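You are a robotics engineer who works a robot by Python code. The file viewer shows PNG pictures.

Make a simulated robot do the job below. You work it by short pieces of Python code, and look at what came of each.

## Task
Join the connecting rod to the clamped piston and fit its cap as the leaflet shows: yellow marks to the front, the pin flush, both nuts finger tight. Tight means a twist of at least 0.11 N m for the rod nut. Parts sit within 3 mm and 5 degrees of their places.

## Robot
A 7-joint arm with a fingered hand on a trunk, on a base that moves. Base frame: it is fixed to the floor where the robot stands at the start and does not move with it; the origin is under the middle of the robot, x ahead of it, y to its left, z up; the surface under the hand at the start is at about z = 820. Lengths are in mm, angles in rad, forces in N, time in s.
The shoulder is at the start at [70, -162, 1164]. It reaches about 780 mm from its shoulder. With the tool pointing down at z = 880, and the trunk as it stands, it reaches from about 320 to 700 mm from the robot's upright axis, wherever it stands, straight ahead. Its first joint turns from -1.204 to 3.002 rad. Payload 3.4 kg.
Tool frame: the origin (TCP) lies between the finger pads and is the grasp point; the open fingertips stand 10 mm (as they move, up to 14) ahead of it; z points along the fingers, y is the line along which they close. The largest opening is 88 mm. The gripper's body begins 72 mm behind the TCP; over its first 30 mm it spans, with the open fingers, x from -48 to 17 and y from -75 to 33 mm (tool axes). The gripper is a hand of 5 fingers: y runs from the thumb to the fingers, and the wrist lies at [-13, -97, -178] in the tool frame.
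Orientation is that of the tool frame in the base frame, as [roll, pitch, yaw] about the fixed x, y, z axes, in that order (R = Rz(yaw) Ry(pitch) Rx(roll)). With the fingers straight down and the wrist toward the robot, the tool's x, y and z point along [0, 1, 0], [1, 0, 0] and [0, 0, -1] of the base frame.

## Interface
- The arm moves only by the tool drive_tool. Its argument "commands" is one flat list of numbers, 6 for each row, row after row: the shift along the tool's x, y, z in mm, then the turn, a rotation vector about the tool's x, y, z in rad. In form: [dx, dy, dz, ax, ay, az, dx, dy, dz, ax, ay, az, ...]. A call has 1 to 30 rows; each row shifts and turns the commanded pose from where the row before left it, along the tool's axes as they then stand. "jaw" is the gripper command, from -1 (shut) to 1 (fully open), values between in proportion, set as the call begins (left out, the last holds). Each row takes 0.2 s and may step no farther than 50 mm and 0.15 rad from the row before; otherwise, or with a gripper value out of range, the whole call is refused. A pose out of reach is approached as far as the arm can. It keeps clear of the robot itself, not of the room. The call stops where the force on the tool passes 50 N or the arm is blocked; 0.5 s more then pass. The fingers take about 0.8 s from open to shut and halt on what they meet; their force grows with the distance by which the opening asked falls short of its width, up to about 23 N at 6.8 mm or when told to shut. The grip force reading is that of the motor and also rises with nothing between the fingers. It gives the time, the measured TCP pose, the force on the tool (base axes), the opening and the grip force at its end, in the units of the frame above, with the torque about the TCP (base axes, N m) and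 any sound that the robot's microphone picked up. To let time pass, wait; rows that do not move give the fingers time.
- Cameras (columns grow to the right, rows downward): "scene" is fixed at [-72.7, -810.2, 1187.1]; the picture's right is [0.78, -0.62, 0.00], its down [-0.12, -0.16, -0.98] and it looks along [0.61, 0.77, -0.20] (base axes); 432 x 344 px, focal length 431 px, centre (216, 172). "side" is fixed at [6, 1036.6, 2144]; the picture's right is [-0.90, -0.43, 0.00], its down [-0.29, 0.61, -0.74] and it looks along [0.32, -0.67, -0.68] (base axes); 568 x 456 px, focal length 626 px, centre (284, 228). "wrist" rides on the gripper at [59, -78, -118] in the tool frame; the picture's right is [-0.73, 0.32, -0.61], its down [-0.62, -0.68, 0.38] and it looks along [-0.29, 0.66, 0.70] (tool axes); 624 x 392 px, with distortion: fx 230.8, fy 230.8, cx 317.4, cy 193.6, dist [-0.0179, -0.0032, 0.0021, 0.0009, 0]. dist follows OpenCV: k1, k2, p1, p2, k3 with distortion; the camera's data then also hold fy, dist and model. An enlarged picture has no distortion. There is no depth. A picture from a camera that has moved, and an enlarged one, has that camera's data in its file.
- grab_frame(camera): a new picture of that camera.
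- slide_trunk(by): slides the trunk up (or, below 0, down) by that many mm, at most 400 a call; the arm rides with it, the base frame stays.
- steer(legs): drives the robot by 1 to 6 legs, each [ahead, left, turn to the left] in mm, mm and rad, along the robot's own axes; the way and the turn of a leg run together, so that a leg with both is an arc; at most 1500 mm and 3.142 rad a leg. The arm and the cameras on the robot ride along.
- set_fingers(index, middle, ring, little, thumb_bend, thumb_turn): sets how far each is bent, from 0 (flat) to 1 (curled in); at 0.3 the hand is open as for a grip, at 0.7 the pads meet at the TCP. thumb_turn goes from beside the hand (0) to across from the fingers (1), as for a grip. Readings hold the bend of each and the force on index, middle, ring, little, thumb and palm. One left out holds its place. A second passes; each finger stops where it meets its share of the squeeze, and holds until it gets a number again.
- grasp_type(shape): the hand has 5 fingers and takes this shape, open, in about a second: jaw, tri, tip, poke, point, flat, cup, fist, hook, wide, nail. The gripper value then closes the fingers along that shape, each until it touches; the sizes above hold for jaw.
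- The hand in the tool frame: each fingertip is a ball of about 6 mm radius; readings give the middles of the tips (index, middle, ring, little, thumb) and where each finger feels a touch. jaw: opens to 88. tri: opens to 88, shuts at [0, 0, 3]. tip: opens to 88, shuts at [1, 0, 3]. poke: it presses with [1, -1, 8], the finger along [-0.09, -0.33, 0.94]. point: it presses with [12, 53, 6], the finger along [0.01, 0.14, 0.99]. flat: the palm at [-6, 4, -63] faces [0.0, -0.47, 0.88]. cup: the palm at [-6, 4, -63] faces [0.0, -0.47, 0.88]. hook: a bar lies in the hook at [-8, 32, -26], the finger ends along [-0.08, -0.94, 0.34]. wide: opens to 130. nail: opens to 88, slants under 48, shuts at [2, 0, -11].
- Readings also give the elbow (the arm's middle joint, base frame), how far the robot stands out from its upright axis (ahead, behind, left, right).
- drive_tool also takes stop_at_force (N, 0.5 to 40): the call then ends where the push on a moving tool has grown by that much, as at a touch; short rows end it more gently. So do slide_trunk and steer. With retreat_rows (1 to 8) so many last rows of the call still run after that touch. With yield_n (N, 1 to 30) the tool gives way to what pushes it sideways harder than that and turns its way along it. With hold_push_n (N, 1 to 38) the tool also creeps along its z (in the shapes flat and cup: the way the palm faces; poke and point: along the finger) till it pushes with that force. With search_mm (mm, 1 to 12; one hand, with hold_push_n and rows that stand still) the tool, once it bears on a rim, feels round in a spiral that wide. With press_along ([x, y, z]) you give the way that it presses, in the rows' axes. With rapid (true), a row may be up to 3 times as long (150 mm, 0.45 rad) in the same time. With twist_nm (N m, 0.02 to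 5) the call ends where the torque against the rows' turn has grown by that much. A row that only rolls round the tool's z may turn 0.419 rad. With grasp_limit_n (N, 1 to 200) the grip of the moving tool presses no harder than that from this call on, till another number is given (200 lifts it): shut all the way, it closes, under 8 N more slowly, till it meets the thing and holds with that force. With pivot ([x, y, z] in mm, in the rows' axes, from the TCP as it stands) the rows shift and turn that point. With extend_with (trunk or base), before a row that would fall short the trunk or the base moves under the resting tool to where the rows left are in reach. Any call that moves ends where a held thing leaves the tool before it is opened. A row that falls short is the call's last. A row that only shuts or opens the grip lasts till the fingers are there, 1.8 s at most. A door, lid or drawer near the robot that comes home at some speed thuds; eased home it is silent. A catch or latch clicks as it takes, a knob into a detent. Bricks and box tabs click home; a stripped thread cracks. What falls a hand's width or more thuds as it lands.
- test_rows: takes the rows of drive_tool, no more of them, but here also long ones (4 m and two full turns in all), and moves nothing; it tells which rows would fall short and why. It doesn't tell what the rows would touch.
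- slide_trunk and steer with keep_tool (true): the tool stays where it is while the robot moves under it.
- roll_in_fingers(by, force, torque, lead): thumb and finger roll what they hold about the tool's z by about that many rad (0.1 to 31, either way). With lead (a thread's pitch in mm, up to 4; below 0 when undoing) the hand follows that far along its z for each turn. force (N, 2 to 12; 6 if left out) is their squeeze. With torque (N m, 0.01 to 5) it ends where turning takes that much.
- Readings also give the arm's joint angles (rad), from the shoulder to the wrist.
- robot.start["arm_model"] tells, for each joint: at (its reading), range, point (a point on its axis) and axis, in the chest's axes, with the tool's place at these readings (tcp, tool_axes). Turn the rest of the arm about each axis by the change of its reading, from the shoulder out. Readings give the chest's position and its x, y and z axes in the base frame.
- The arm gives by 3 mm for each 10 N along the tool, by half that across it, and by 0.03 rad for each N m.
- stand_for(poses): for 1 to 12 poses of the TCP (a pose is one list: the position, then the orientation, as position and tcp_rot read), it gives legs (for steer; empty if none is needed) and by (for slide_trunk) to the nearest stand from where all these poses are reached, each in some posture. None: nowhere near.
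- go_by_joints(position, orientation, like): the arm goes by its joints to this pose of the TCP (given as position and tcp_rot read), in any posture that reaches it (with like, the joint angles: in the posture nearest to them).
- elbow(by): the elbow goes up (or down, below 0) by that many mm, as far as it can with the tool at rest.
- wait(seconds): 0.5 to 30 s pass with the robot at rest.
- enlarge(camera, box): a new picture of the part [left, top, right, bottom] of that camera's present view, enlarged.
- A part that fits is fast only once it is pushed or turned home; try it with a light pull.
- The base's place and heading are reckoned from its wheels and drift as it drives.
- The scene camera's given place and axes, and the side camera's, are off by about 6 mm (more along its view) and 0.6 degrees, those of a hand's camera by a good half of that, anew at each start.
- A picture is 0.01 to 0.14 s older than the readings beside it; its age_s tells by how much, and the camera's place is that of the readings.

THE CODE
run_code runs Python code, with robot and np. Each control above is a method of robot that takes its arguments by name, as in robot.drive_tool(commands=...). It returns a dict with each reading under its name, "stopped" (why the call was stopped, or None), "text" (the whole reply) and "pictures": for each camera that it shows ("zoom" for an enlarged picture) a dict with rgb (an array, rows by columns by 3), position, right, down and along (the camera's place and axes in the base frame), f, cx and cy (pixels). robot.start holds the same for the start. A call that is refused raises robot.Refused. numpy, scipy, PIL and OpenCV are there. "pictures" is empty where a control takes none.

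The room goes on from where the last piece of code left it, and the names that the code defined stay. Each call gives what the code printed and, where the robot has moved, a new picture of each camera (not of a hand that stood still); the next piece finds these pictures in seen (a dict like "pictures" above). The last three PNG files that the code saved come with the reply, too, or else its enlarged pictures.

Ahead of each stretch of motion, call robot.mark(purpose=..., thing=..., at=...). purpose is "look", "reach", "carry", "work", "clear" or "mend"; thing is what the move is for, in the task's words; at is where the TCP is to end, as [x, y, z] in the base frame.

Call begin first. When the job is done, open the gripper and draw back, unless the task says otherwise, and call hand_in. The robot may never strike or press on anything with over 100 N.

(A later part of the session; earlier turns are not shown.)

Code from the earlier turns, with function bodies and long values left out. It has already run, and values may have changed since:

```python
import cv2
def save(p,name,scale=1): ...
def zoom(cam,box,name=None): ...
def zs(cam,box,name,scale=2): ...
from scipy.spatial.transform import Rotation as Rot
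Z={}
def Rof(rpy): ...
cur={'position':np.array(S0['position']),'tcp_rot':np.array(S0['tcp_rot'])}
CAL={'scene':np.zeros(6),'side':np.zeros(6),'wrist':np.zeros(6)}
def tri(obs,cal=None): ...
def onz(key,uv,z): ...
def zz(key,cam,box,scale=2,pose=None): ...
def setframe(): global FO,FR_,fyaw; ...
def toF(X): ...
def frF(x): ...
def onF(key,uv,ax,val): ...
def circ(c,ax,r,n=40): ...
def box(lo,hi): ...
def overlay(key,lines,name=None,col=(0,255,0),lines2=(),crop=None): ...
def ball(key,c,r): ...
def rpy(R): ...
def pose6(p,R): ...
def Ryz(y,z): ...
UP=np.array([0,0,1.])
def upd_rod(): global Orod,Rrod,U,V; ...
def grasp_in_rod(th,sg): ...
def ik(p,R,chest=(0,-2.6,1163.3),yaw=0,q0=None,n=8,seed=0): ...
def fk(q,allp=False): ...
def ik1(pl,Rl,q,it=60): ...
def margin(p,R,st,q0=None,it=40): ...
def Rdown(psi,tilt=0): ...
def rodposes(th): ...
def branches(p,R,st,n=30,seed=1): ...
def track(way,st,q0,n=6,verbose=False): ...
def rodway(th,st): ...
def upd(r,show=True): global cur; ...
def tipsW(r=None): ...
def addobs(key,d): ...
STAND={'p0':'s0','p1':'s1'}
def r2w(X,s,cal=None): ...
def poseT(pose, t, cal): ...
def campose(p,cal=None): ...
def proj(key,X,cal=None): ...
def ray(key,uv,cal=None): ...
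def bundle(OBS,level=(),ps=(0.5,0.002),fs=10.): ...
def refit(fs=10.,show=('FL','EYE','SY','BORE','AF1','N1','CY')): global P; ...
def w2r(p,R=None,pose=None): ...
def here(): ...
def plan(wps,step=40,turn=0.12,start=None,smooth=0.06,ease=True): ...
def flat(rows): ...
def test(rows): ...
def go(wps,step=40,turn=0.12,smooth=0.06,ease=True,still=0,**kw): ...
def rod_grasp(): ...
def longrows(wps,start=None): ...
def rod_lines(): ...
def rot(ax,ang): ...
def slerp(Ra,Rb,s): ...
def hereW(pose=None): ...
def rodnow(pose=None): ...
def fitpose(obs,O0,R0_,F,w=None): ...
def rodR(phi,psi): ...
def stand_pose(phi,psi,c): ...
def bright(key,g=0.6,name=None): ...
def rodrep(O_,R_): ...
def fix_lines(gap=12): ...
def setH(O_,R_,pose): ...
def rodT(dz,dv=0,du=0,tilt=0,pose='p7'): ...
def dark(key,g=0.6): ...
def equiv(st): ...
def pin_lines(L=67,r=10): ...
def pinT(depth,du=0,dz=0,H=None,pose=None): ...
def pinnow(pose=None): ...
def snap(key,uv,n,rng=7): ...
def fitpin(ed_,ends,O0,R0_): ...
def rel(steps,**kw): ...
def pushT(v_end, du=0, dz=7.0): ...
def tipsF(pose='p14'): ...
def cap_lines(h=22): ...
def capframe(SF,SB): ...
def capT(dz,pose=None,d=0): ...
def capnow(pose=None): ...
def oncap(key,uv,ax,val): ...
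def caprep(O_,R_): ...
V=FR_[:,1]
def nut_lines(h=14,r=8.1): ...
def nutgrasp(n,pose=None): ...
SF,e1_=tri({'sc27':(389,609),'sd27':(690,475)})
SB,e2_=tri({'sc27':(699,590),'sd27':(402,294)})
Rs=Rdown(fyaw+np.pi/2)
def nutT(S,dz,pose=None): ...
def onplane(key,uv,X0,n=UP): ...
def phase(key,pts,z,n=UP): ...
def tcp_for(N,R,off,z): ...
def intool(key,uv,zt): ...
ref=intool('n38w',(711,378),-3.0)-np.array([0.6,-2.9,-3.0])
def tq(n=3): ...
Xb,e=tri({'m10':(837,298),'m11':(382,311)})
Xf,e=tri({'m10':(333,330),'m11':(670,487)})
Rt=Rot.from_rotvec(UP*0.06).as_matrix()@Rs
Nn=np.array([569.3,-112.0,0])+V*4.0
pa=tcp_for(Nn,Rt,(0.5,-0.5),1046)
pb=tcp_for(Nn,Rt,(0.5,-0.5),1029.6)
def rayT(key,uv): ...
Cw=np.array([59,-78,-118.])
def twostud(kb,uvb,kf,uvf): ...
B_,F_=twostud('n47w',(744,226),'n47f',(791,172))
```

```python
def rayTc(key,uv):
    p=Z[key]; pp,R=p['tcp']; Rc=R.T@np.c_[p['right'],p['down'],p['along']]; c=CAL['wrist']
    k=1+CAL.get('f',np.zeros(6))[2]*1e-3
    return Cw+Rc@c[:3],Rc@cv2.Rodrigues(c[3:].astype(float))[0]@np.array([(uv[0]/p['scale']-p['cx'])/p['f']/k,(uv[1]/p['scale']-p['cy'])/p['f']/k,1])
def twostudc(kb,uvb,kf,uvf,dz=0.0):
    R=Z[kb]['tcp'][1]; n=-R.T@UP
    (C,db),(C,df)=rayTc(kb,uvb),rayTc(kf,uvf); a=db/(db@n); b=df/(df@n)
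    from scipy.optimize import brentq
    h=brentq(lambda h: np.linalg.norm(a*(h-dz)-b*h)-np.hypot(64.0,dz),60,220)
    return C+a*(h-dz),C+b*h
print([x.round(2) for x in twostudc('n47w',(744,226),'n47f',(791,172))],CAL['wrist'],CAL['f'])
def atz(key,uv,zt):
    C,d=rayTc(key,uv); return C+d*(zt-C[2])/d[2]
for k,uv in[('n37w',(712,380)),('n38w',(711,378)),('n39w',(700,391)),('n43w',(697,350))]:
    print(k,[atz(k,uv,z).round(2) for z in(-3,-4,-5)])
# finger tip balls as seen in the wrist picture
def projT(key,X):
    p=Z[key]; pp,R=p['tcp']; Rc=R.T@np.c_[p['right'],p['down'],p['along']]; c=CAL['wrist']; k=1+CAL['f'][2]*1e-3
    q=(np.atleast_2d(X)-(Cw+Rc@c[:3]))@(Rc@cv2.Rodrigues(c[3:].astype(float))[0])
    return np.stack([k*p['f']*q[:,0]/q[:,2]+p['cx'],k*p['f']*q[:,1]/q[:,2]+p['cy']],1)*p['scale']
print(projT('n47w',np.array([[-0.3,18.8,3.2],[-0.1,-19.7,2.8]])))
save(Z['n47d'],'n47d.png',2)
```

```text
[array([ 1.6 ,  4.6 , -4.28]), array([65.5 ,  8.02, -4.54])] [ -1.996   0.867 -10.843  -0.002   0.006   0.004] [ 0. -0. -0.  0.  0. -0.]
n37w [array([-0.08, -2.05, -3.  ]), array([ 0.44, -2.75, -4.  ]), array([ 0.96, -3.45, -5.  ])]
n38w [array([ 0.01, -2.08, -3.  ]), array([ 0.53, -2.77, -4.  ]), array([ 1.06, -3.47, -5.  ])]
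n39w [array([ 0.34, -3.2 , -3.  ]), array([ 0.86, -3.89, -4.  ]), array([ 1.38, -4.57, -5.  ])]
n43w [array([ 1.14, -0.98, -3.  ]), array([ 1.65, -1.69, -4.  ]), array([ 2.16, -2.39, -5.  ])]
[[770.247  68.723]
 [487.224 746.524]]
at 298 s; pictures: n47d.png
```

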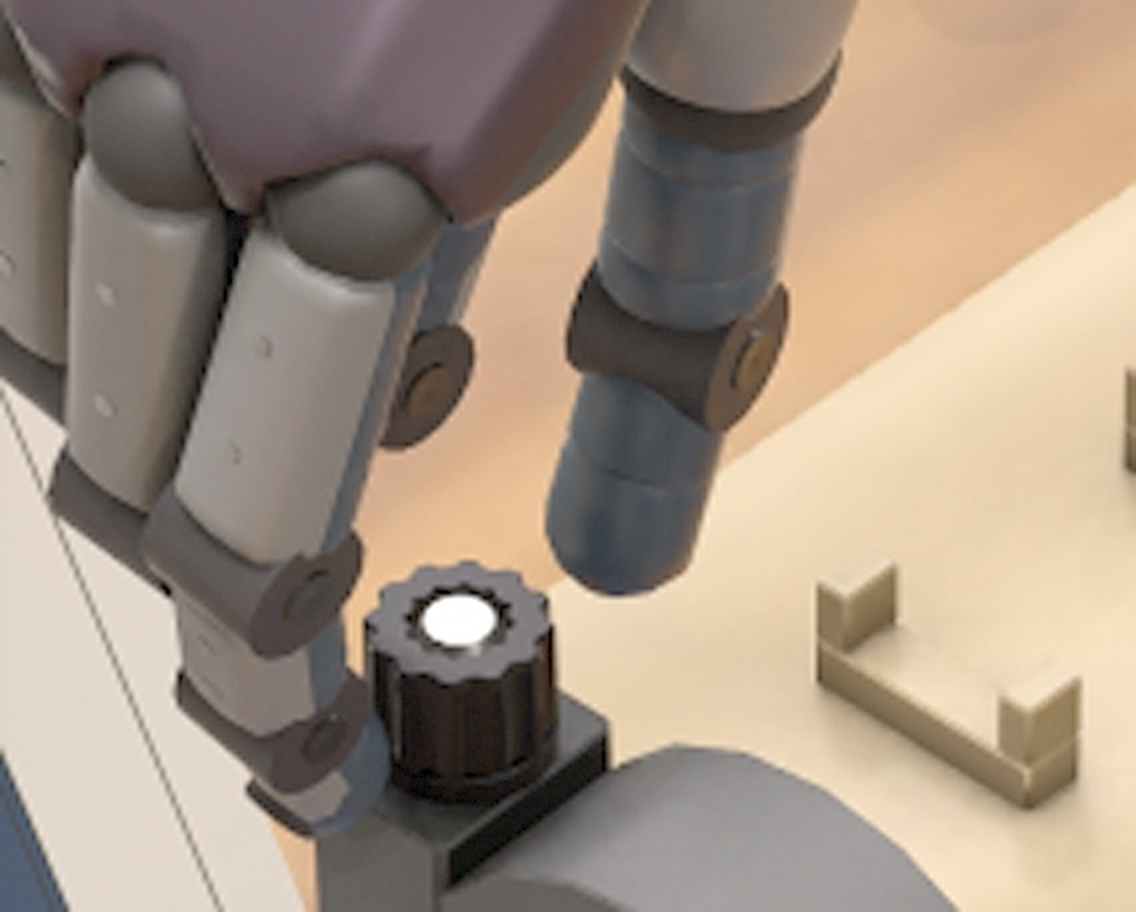

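```python
r=upd(robot.drive_tool(commands=[0.8,1.4,0,0,0,0, 0.65,1.1,0,0,0,0]))
STAND['p48']='s2'
zz('n48w','wrist',[285,210,335,260],2,pose='p48'); zz('n48f','wrist',[210,150,260,200],2,pose='p48')
def track(k0,uv0,k1,half=45,srch=220):
    g=lambda k: cv2.cvtColor(np.asarray(Z[k]['rgb']).astype(np.uint8),cv2.COLOR_RGB2GRAY).astype(np.float32)
    a,b=g(k0),g(k1); s=Z[k0]['scale']; x,y=int(round(uv0[0]/s)),int(round(uv0[1]/s))
    t=a[max(y-half,0):y+half,x-half:x+half]; oy=y-max(y-half,0)
    m=cv2.matchTemplate(b,t,cv2.TM_CCOEFF_NORMED); _,v,_,(i,j)=cv2.minMaxLoc(m)
    sub=lambda l,c,r_: 0.5*(l-r_)/(l-2*c+r_)
    di=sub(m[j,i-1],m[j,i],m[j,i+1]) if 0<i<m.shape[1]-1 else 0; dj=sub(m[j-1,i],m[j,i],m[j+1,i]) if 0<j<m.shape[0]-1 else 0
    return (round(uv0[0]+(i+di+half-x)*s,1),round(uv0[1]+(j+dj+oy-y)*s,1)),round(v,2)
dark('n48w',0.5); dark('n48f',0.8)
ub,q1=track('n47w',(744,226),'n48w'); uf,q2=track('n47f',(791,172),'n48f'); print(ub,q1,uf,q2)
print([x.round(2) for x in twostudc('n48w',ub,'n48f',uf)])
save(Z['n48w'],'n48w.png',2); save(Z['n48f'],'n48f.png',2)
```

```text
{'stopped': None, 'clock': 298.8, 'position': [570.3, -108.7, 1028.7], 'tcp_rot': [3.141, 0.004, 2.892], 'force': [-0.2, 0.7, 0.0], 'wrist_torque': [0.01, 0.0, -0.02], 'gripper_width': 26.4, 'finger_force': 0.1}
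(np.float32(760.1), np.float32(302.5)) 0.98 (np.float32(801.9), np.float32(249.2)) 0.86
[array([-0.31,  2.06, -4.09]), array([63.59,  5.66, -4.35])]
at 299 s; pictures: scene, wrist, side, n48w.png, n48f.png
```

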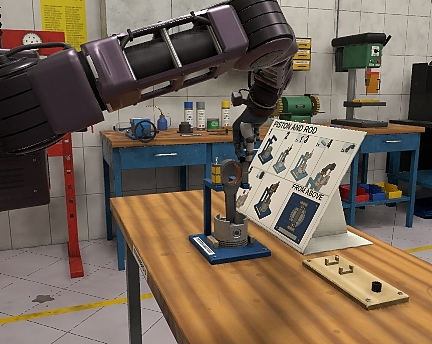

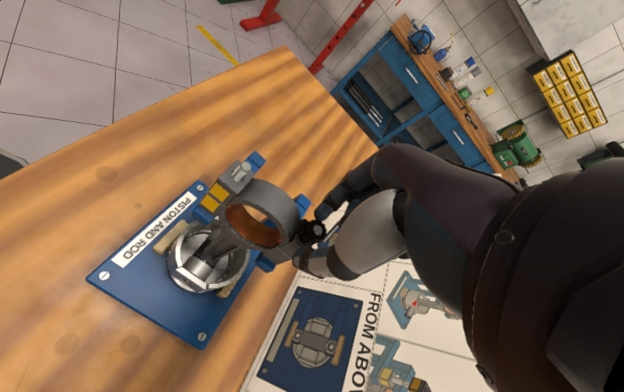

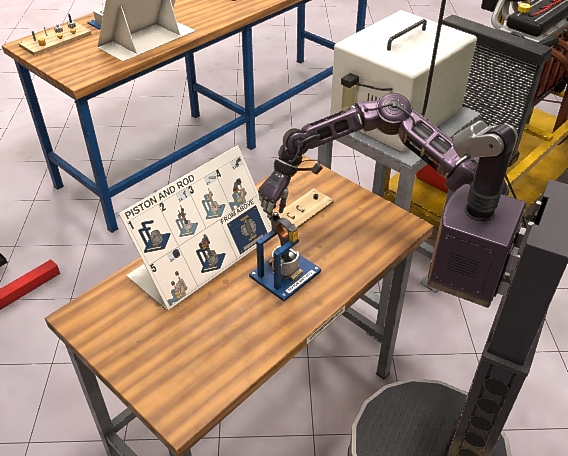

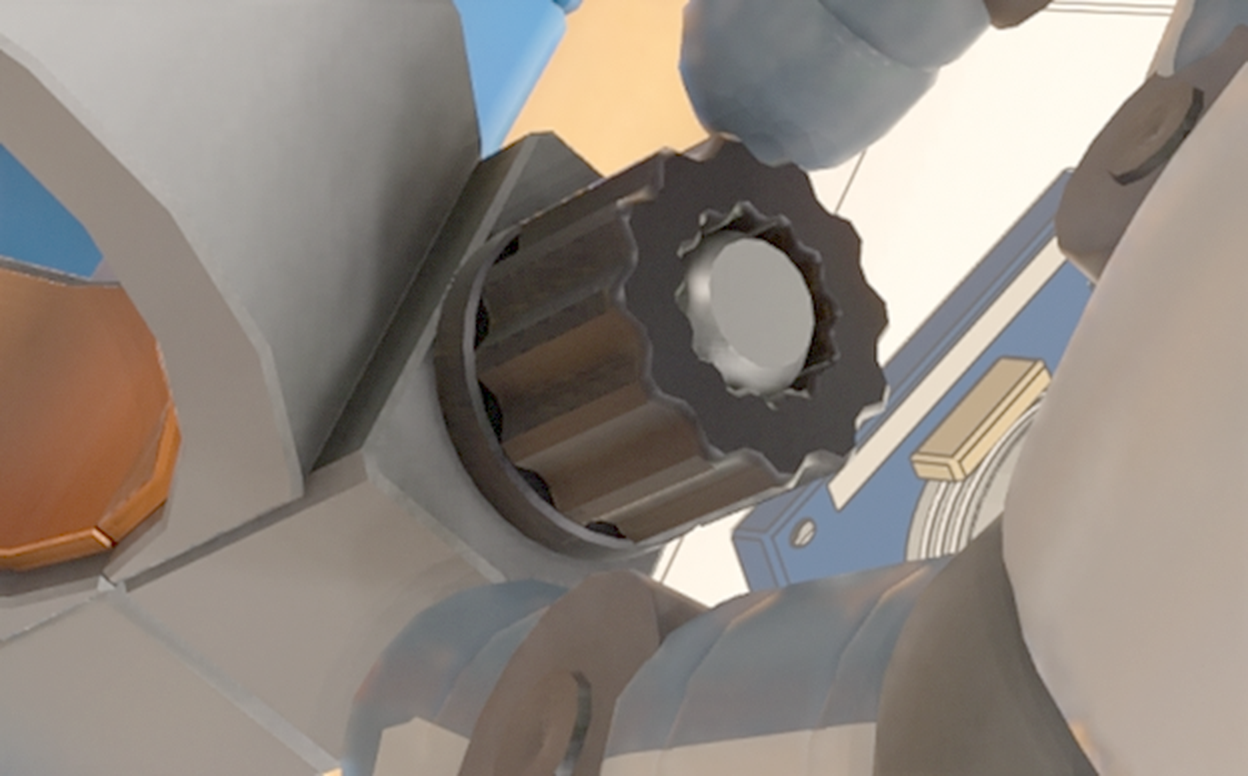

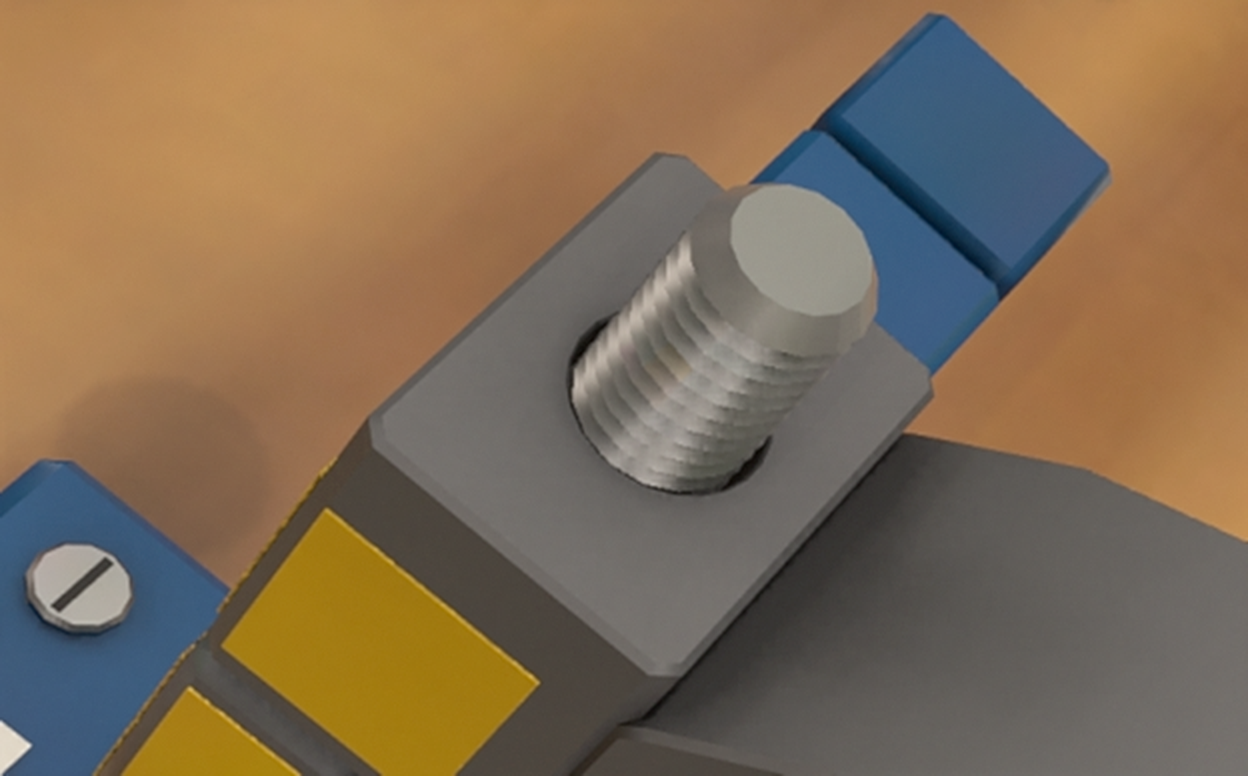

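```python
r=upd(robot.drive_tool(commands=[-0.4,0,0,0,0,0]+[0,0,0,0,0,0]*6,jaw=-1,grasp_limit_n=8))
print(cur.get('mean force'),cur['finger forces'],cur['fingertips'],cur['touch'])
def nutpose(tag,k0w,ub0,k0f,uf0):
    STAND['p'+tag]='s2'
    zz('n'+tag+'w','wrist',[285,210,335,260],2,pose='p'+tag); zz('n'+tag+'f','wrist',[210,150,260,200],2,pose='p'+tag)
    dark('n'+tag+'w',0.5); dark('n'+tag+'f',0.8)
    ub,q1=track(k0w,ub0,'n'+tag+'w',half=40); uf,q2=track(k0f,uf0,'n'+tag+'f',half=45); print(ub,q1,uf,q2)
    out=twostudc('n'+tag+'w',ub,'n'+tag+'f',uf); print([x.round(2) for x in out])
    save(Z['n'+tag+'f'],'f.png',2); save(Z['n'+tag+'w'],'w.png',2); return ub,uf
ub,uf=nutpose('49','n47w',(744,226),'n47f',(791,172))
zz('n49d','side',[262,195,312,250],2,pose='p49'); dark('n49d'); save(Z['n49d'],'n49d.png',2)
```

```text
{'stopped': None, 'clock': 301.9, 'position': [570.2, -109.0, 1029.0], 'tcp_rot': [3.141, 0.004, 2.892], 'force': [-1.3, 0.9, 0.7], 'wrist_torque': [0.01, 0.03, -0.03], 'gripper_width': 13.3, 'finger_force': 3.7}
[-0.67, 1.04, 0.02] [4.3, 0.0, 0.0, 0.0, 3.7, 0.1] [[0.6, 13.0, 2.9], [-6.9, -2.5, -46.3], [-21.3, -4.4, -52.7], [-29.7, -5.2, -57.5], [0.2, -11.9, 1.7]] [[0.0, 9.1, 2.9], None, None, None, [0.3, -7.4, 2.0]]
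(np.float32(755.3), np.float32(307.5)) 0.98 (np.float32(784.9), np.float32(263.2)) 0.85
[array([-0.38,  1.78, -4.16]), array([63.56,  4.55, -4.42])]
at 302 s; pictures: scene, wrist, side, f.png, w.png, n49d.png
```

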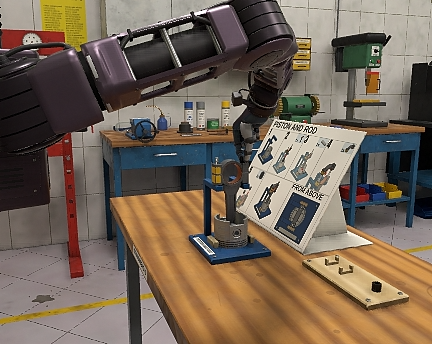

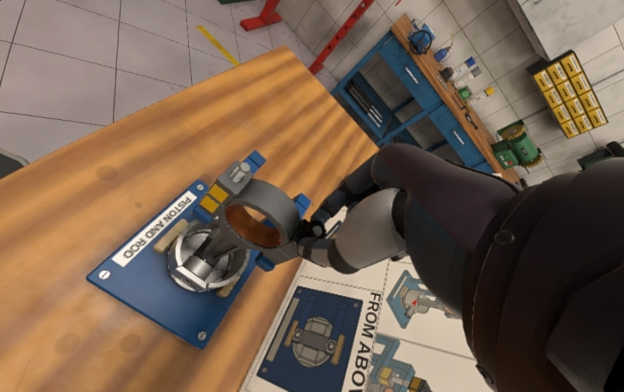

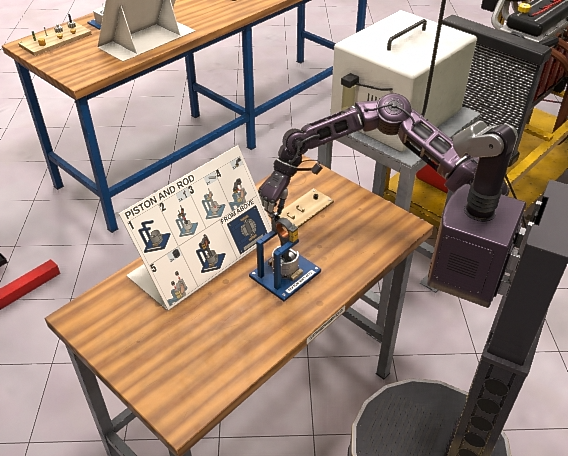

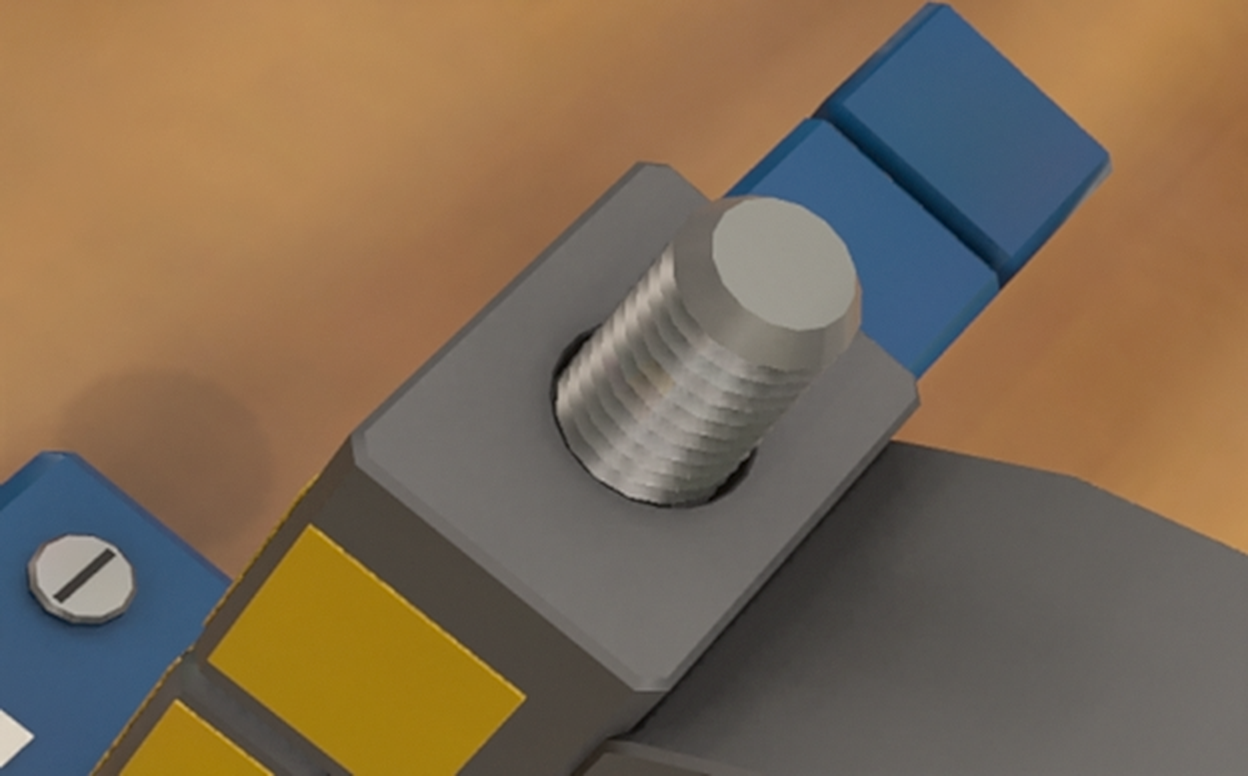

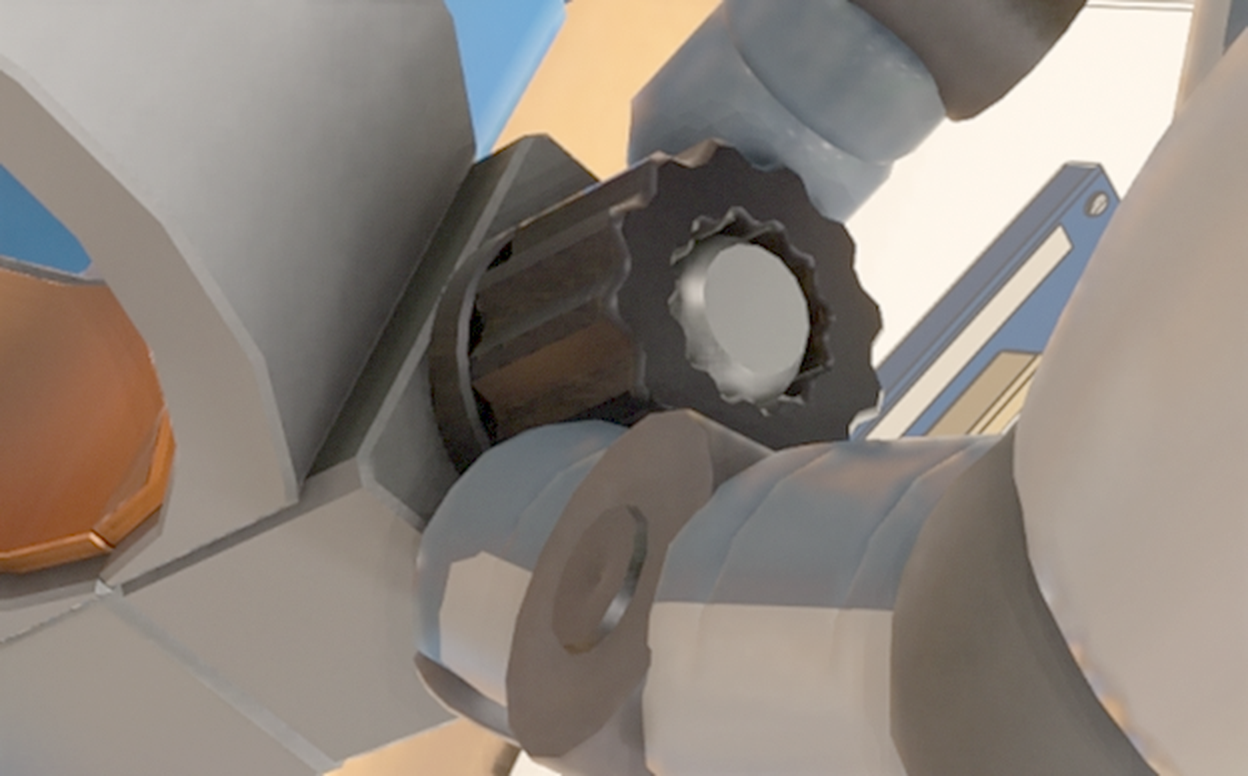

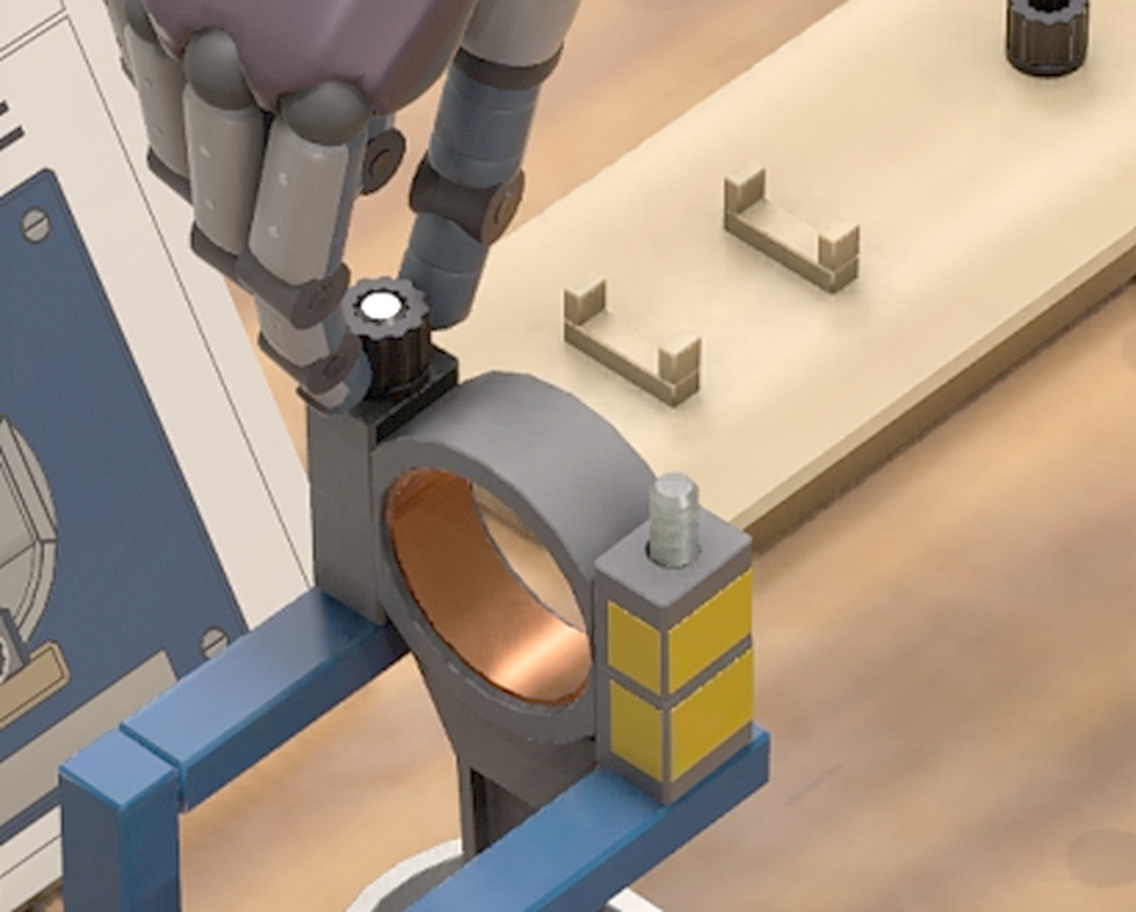

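```python
r=rel([-V*0.9,-V*1.5,-V*1.5,-V*0.9],stop_at_force=7)
print(cur['fingertips'],cur['touch'])
r=upd(robot.drive_tool(commands=[0,0,0,0,0,0]*2+[-0.4,1.5,0,0,0,0, -0.4,1.5,0,0,0,0],jaw=-0.47))
ub,uf=nutpose('50','n47w',(744,226),'n47f',(791,172))
zz('n50d','side',[262,195,312,250],2,pose='p50'); dark('n50d'); save(Z['n50d'],'n50d.png',2)
print(cur['fingertips'],cur['finger forces'])
```

```text
{'stopped': None, 'clock': 303.3, 'position': [570.0, -111.1, 1029.0], 'tcp_rot': [3.141, 0.004, 2.892], 'force': [-1.0, 2.3, -0.7], 'wrist_torque': [0.03, 0.03, 0.01], 'gripper_width': 12.9, 'finger_force': 6.3}
mean None ff [5.5, 0.0, 0.0, 0.1, 3.6, 0.1]
[[0.2, 12.9, 3.8], [-6.9, -2.5, -46.3], [-20.7, -4.8, -52.4], [-30.2, -5.1, -57.3], [0.2, -11.9, 1.7]] [[-0.6, 10.4, 3.7], None, None, None, [0.1, -6.7, 1.6]]
{'stopped': None, 'clock': 305.4, 'position': [571.5, -110.8, 1029.2], 'tcp_rot': [3.141, 0.004, 2.892], 'force': [0.4, 0.3, -0.4], 'wrist_torque': [0.0, -0.04, 0.02], 'gripper_width': 23.0, 'finger_force': 0.0}
(np.float32(734.7), np.float32(334.1)) 0.97 (np.float32(766.8), np.float32(267.2)) 0.83
[array([ 0.25,  0.05, -4.22]), array([64.14,  3.87, -4.47])]
[[-0.4, 16.7, 4.0], [-6.8, -3.2, -40.5], [-21.6, -5.8, -47.7], [-30.1, -5.6, -52.8], [0.5, -18.3, 2.3]] [0.1, 0.0, 0.1, 0.0, 0.0, 0.0]
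at 305 s; pictures: scene, wrist, side, f.png, w.png, n50d.png
```

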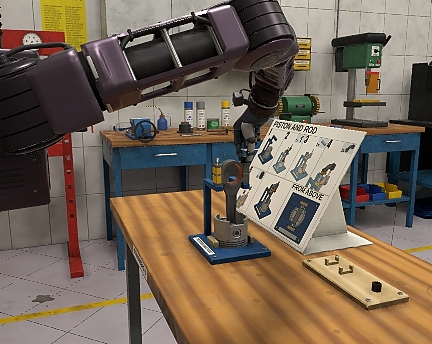

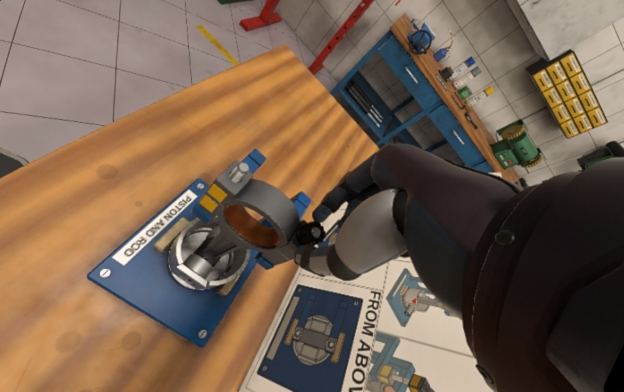

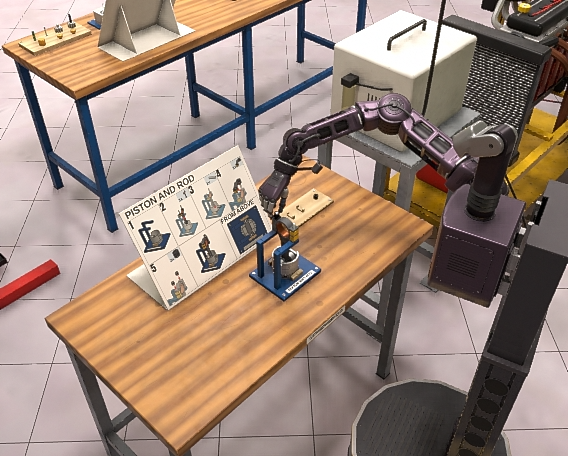

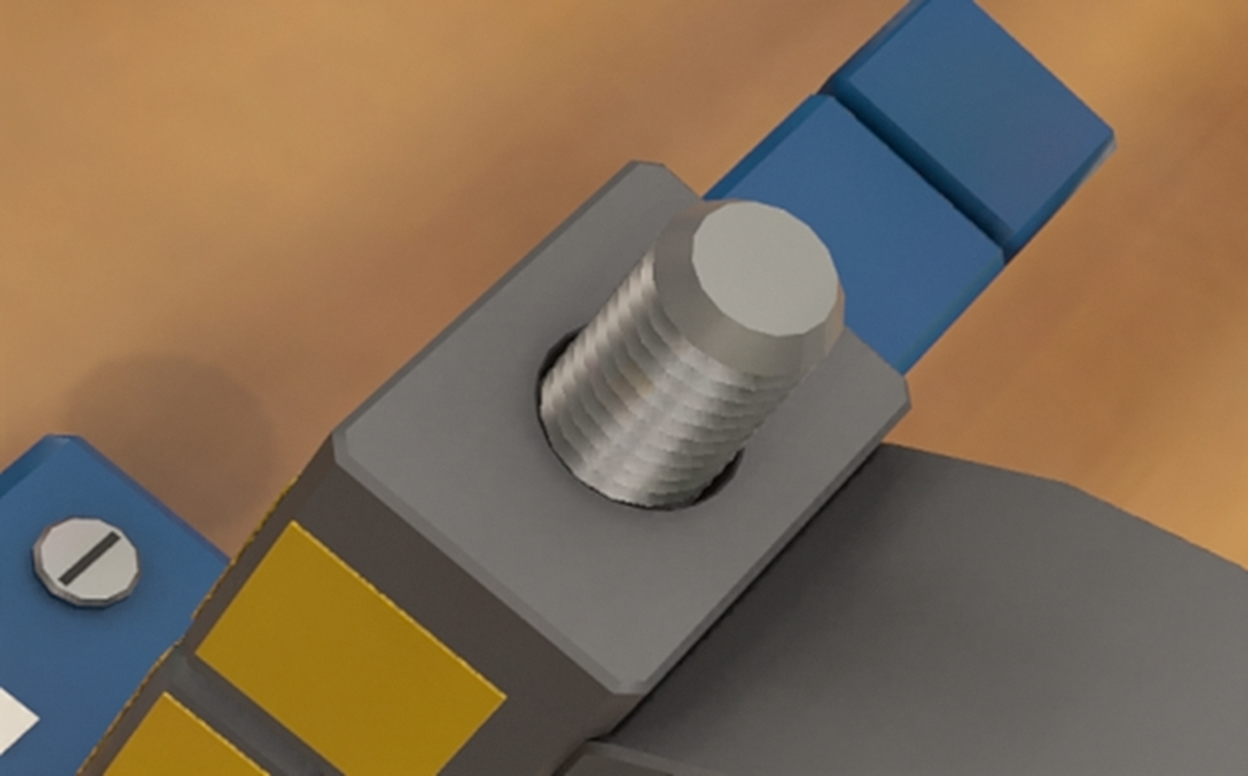

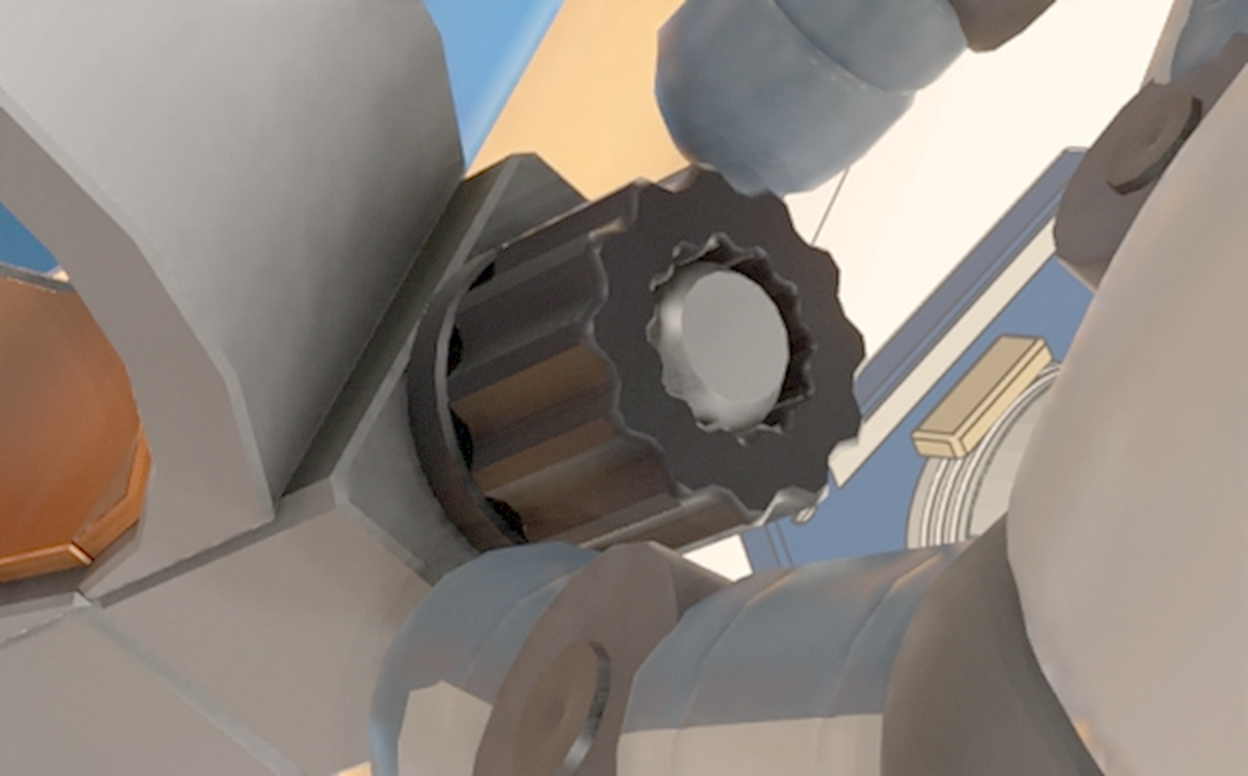

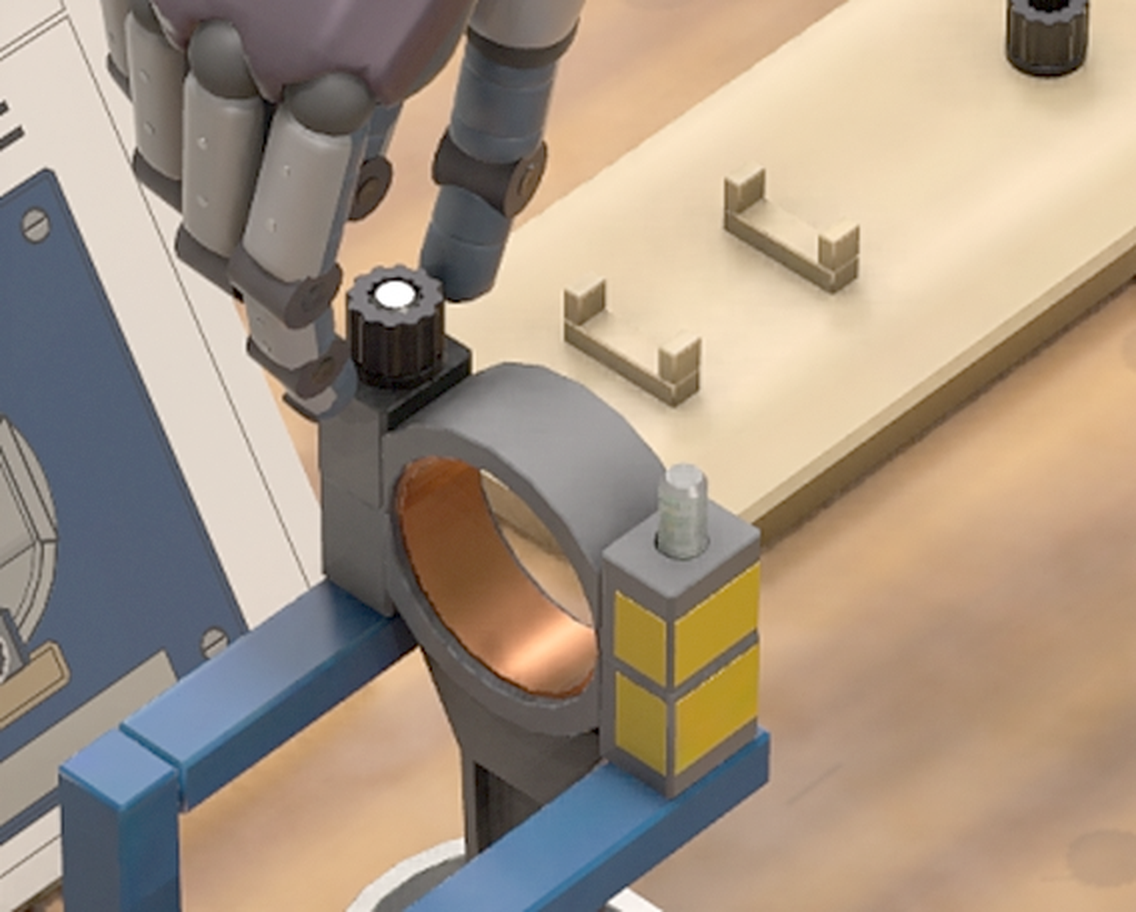

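```python
def Ftool(key='force'):
    return (here()[1].T@np.array(cur.get(key) or cur['force'])).round(1)
def state(t):
    print(t,'clk',cur['clock'],'stop',cur['stopped'],'Tz',cur['wrist_torque'][2],'Ft',Ftool('mean force'),'yaw',cur['tcp_rot'][2],'ff',cur['finger forces'][0],cur['finger forces'][4],'tips',cur['fingertips'][0],cur['fingertips'][4],'touch',cur['touch'][0],cur['touch'][4])
def holding():
    i,t=cur['fingertips'][0],cur['fingertips'][4]
    return i[1]-t[1]>17 and min(cur['finger forces'][0],cur['finger forces'][4])>8
def stroke(piv,ang=0.36,rate=0.04,tw=0.14,extra=2):
    upd(robot.drive_tool(commands=[0,0,0,0,0,0]*3,jaw=-1,grasp_limit_n=200),show=False); state('closed')
    if holding() and abs(Ftool('mean force')[0])<2.5:
        upd(robot.drive_tool(commands=[0,0,0,0,0,rate]*int(round(ang/rate)),twist_nm=tw,pivot=list(piv)),show=False); state('twisted')
        for i in range(extra):
            if not holding() or abs(Ftool('mean force')[0])>2.5: break
            upd(robot.wait(seconds=0.5),show=False); state('held')
    if holding():
        upd(robot.drive_tool(commands=[0,0,-0.05,0,0,0]*3,jaw=-0.47,stop_at_force=10),show=False); state('opened')
    else:
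        print('LOST'); upd(robot.drive_tool(commands=[0,0,-6,0,0,0,0,0,-10,0,0,0]),show=False); state('lifted')
robot.mark(purpose='work',thing='rod nut',at=[571,-111,1029])
stroke([0.25,-1.0,0])
ub,uf=nutpose('51','n47w',(744,226),'n47f',(791,172))
zz('n51d','side',[262,195,312,250],2,pose='p51'); dark('n51d'); save(Z['n51d'],'n51d.png',2)
```

```text
closed clk 307.1 stop None Tz -0.02 Ft [-1.6  0.1 -0.1] yaw 2.891 ff 20.8 21.3 tips [1.1, 9.2, 3.4] [-0.6, -11.3, 2.0] touch [1.3, 7.1, 2.7] [0.0, -7.8, 2.8]
Traceback (most recent call last):
  File "code112", line 20, in <module>
    stroke([0.25,-1.0,0])
    ~~~~~~^^^^^^^^^^^^^^^
  File "code112", line 11, in stroke
    upd(robot.drive_tool(commands=[0,0,0,0,0,rate]*int(round(ang/rate)),twist_nm=tw,pivot=list(piv)),show=False); state('twisted')
                                                                                                                  ~~~~~^^^^^^^^^^^
  File "code112", line 4, in state
    print(t,'clk',cur['clock'],'stop',cur['stopped'],'Tz',cur['wrist_torque'][2],'Ft',Ftool('mean force'),'yaw',cur['tcp_rot'][2],'ff',cur['finger forces'][0],cur['finger forces'][4],'tips',cur['fingertips'][0],cur['fingertips'][4],'touch',cur['touch'][0],cur['touch'][4])
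                                                                                                                                                                                                                                                ~~~^^^^^^^^^
KeyError: 'touch'
at 310 s; pictures: scene, wrist, side
```

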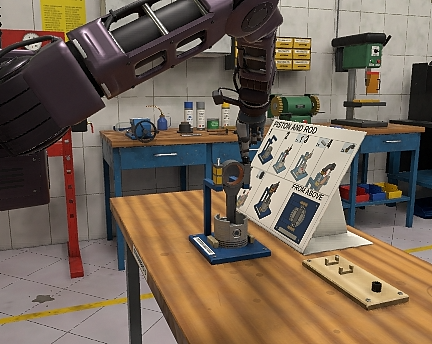

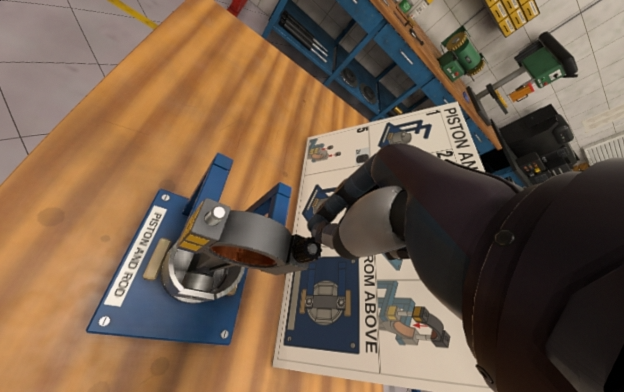

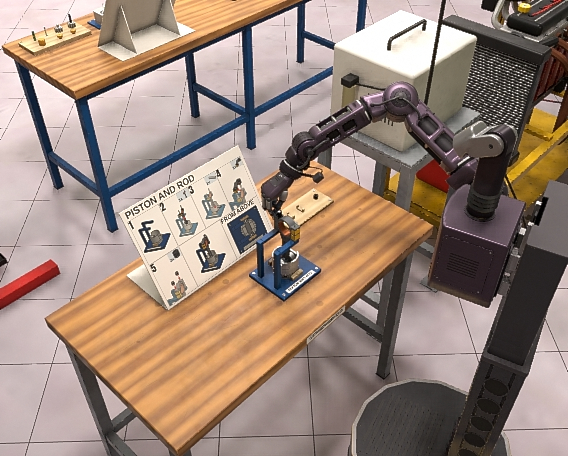

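```python
print(cur['text'])
def state(t):
    tc=cur.get('touch') or [None]*5
    print(t,'clk',cur['clock'],'stop',cur['stopped'],'Tz',cur['wrist_torque'][2],'Ft',Ftool('mean force'),'yaw',cur['tcp_rot'][2],'ff',cur['finger forces'][0],cur['finger forces'][4],'tips',cur['fingertips'][0],cur['fingertips'][4],'touch',tc[0],tc[4])
STAND['p51']='s2'
zz('n51d','side',[262,195,312,250],2,pose='p51'); dark('n51d'); save(Z['n51d'],'n51d.png',2)
zz('n51s','scene',[205,140,262,195],3,pose='p51'); dark('n51s',0.7); save(Z['n51s'],'n51s.png',3)
zz('n51w','wrist',[285,220,335,270],2,pose='p51'); dark('n51w',0.5); save(Z['n51w'],'n51w.png',2)
```

```text
clock: 309.8
position: [570.6, -109.0, 1030.8]
tcp_rot: [-3.138, 0.0, 2.523]
force: [1.6, 3.9, 3.5]
wrist_torque: [-0.01, -0.01, 0.0]
gripper_width: 1.3
finger_force: 22.8
shape: tip
bend: [0.7, 0.93, 0.95, 0.96, 0.73, 1.0]
finger forces: [0.0, 0.0, 0.1, 0.0, 0.0, 0.0]
fingertips: [[0.9, 6.0, 3.1], [-6.5, -3.0, -39.7], [-20.6, -6.3, -47.0], [-31.1, -6.8, -52.4], [-3.3, 4.3, -0.7]]
joint angles: [2.129, 0.3, -2.32, 1.491, -0.73, 0.506, 2.827]
elbow: [335.2, -348.2, 1303.1]
joints allow a turn about the tool's z of: [0.175, -0.873]
trunk travel left (down, up): [-647.0, 293.0]
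robot x, y, heading: [9.5, -99.9, -0.051]
stands out: [613.0, 261.0, 261.0, 308.0]
chest position: [12.8, -100.7, 1162.0]
chest axes: [[0.9987, -0.0517, -0.001], [0.0517, 0.9987, 0.0004], [0.001, -0.0004, 1.0]]
stopped in row 9: the held thing left the tool; the commanded pose is now the measured one
at 310 s; pictures: n51d.png, n51s.png, n51w.png
```

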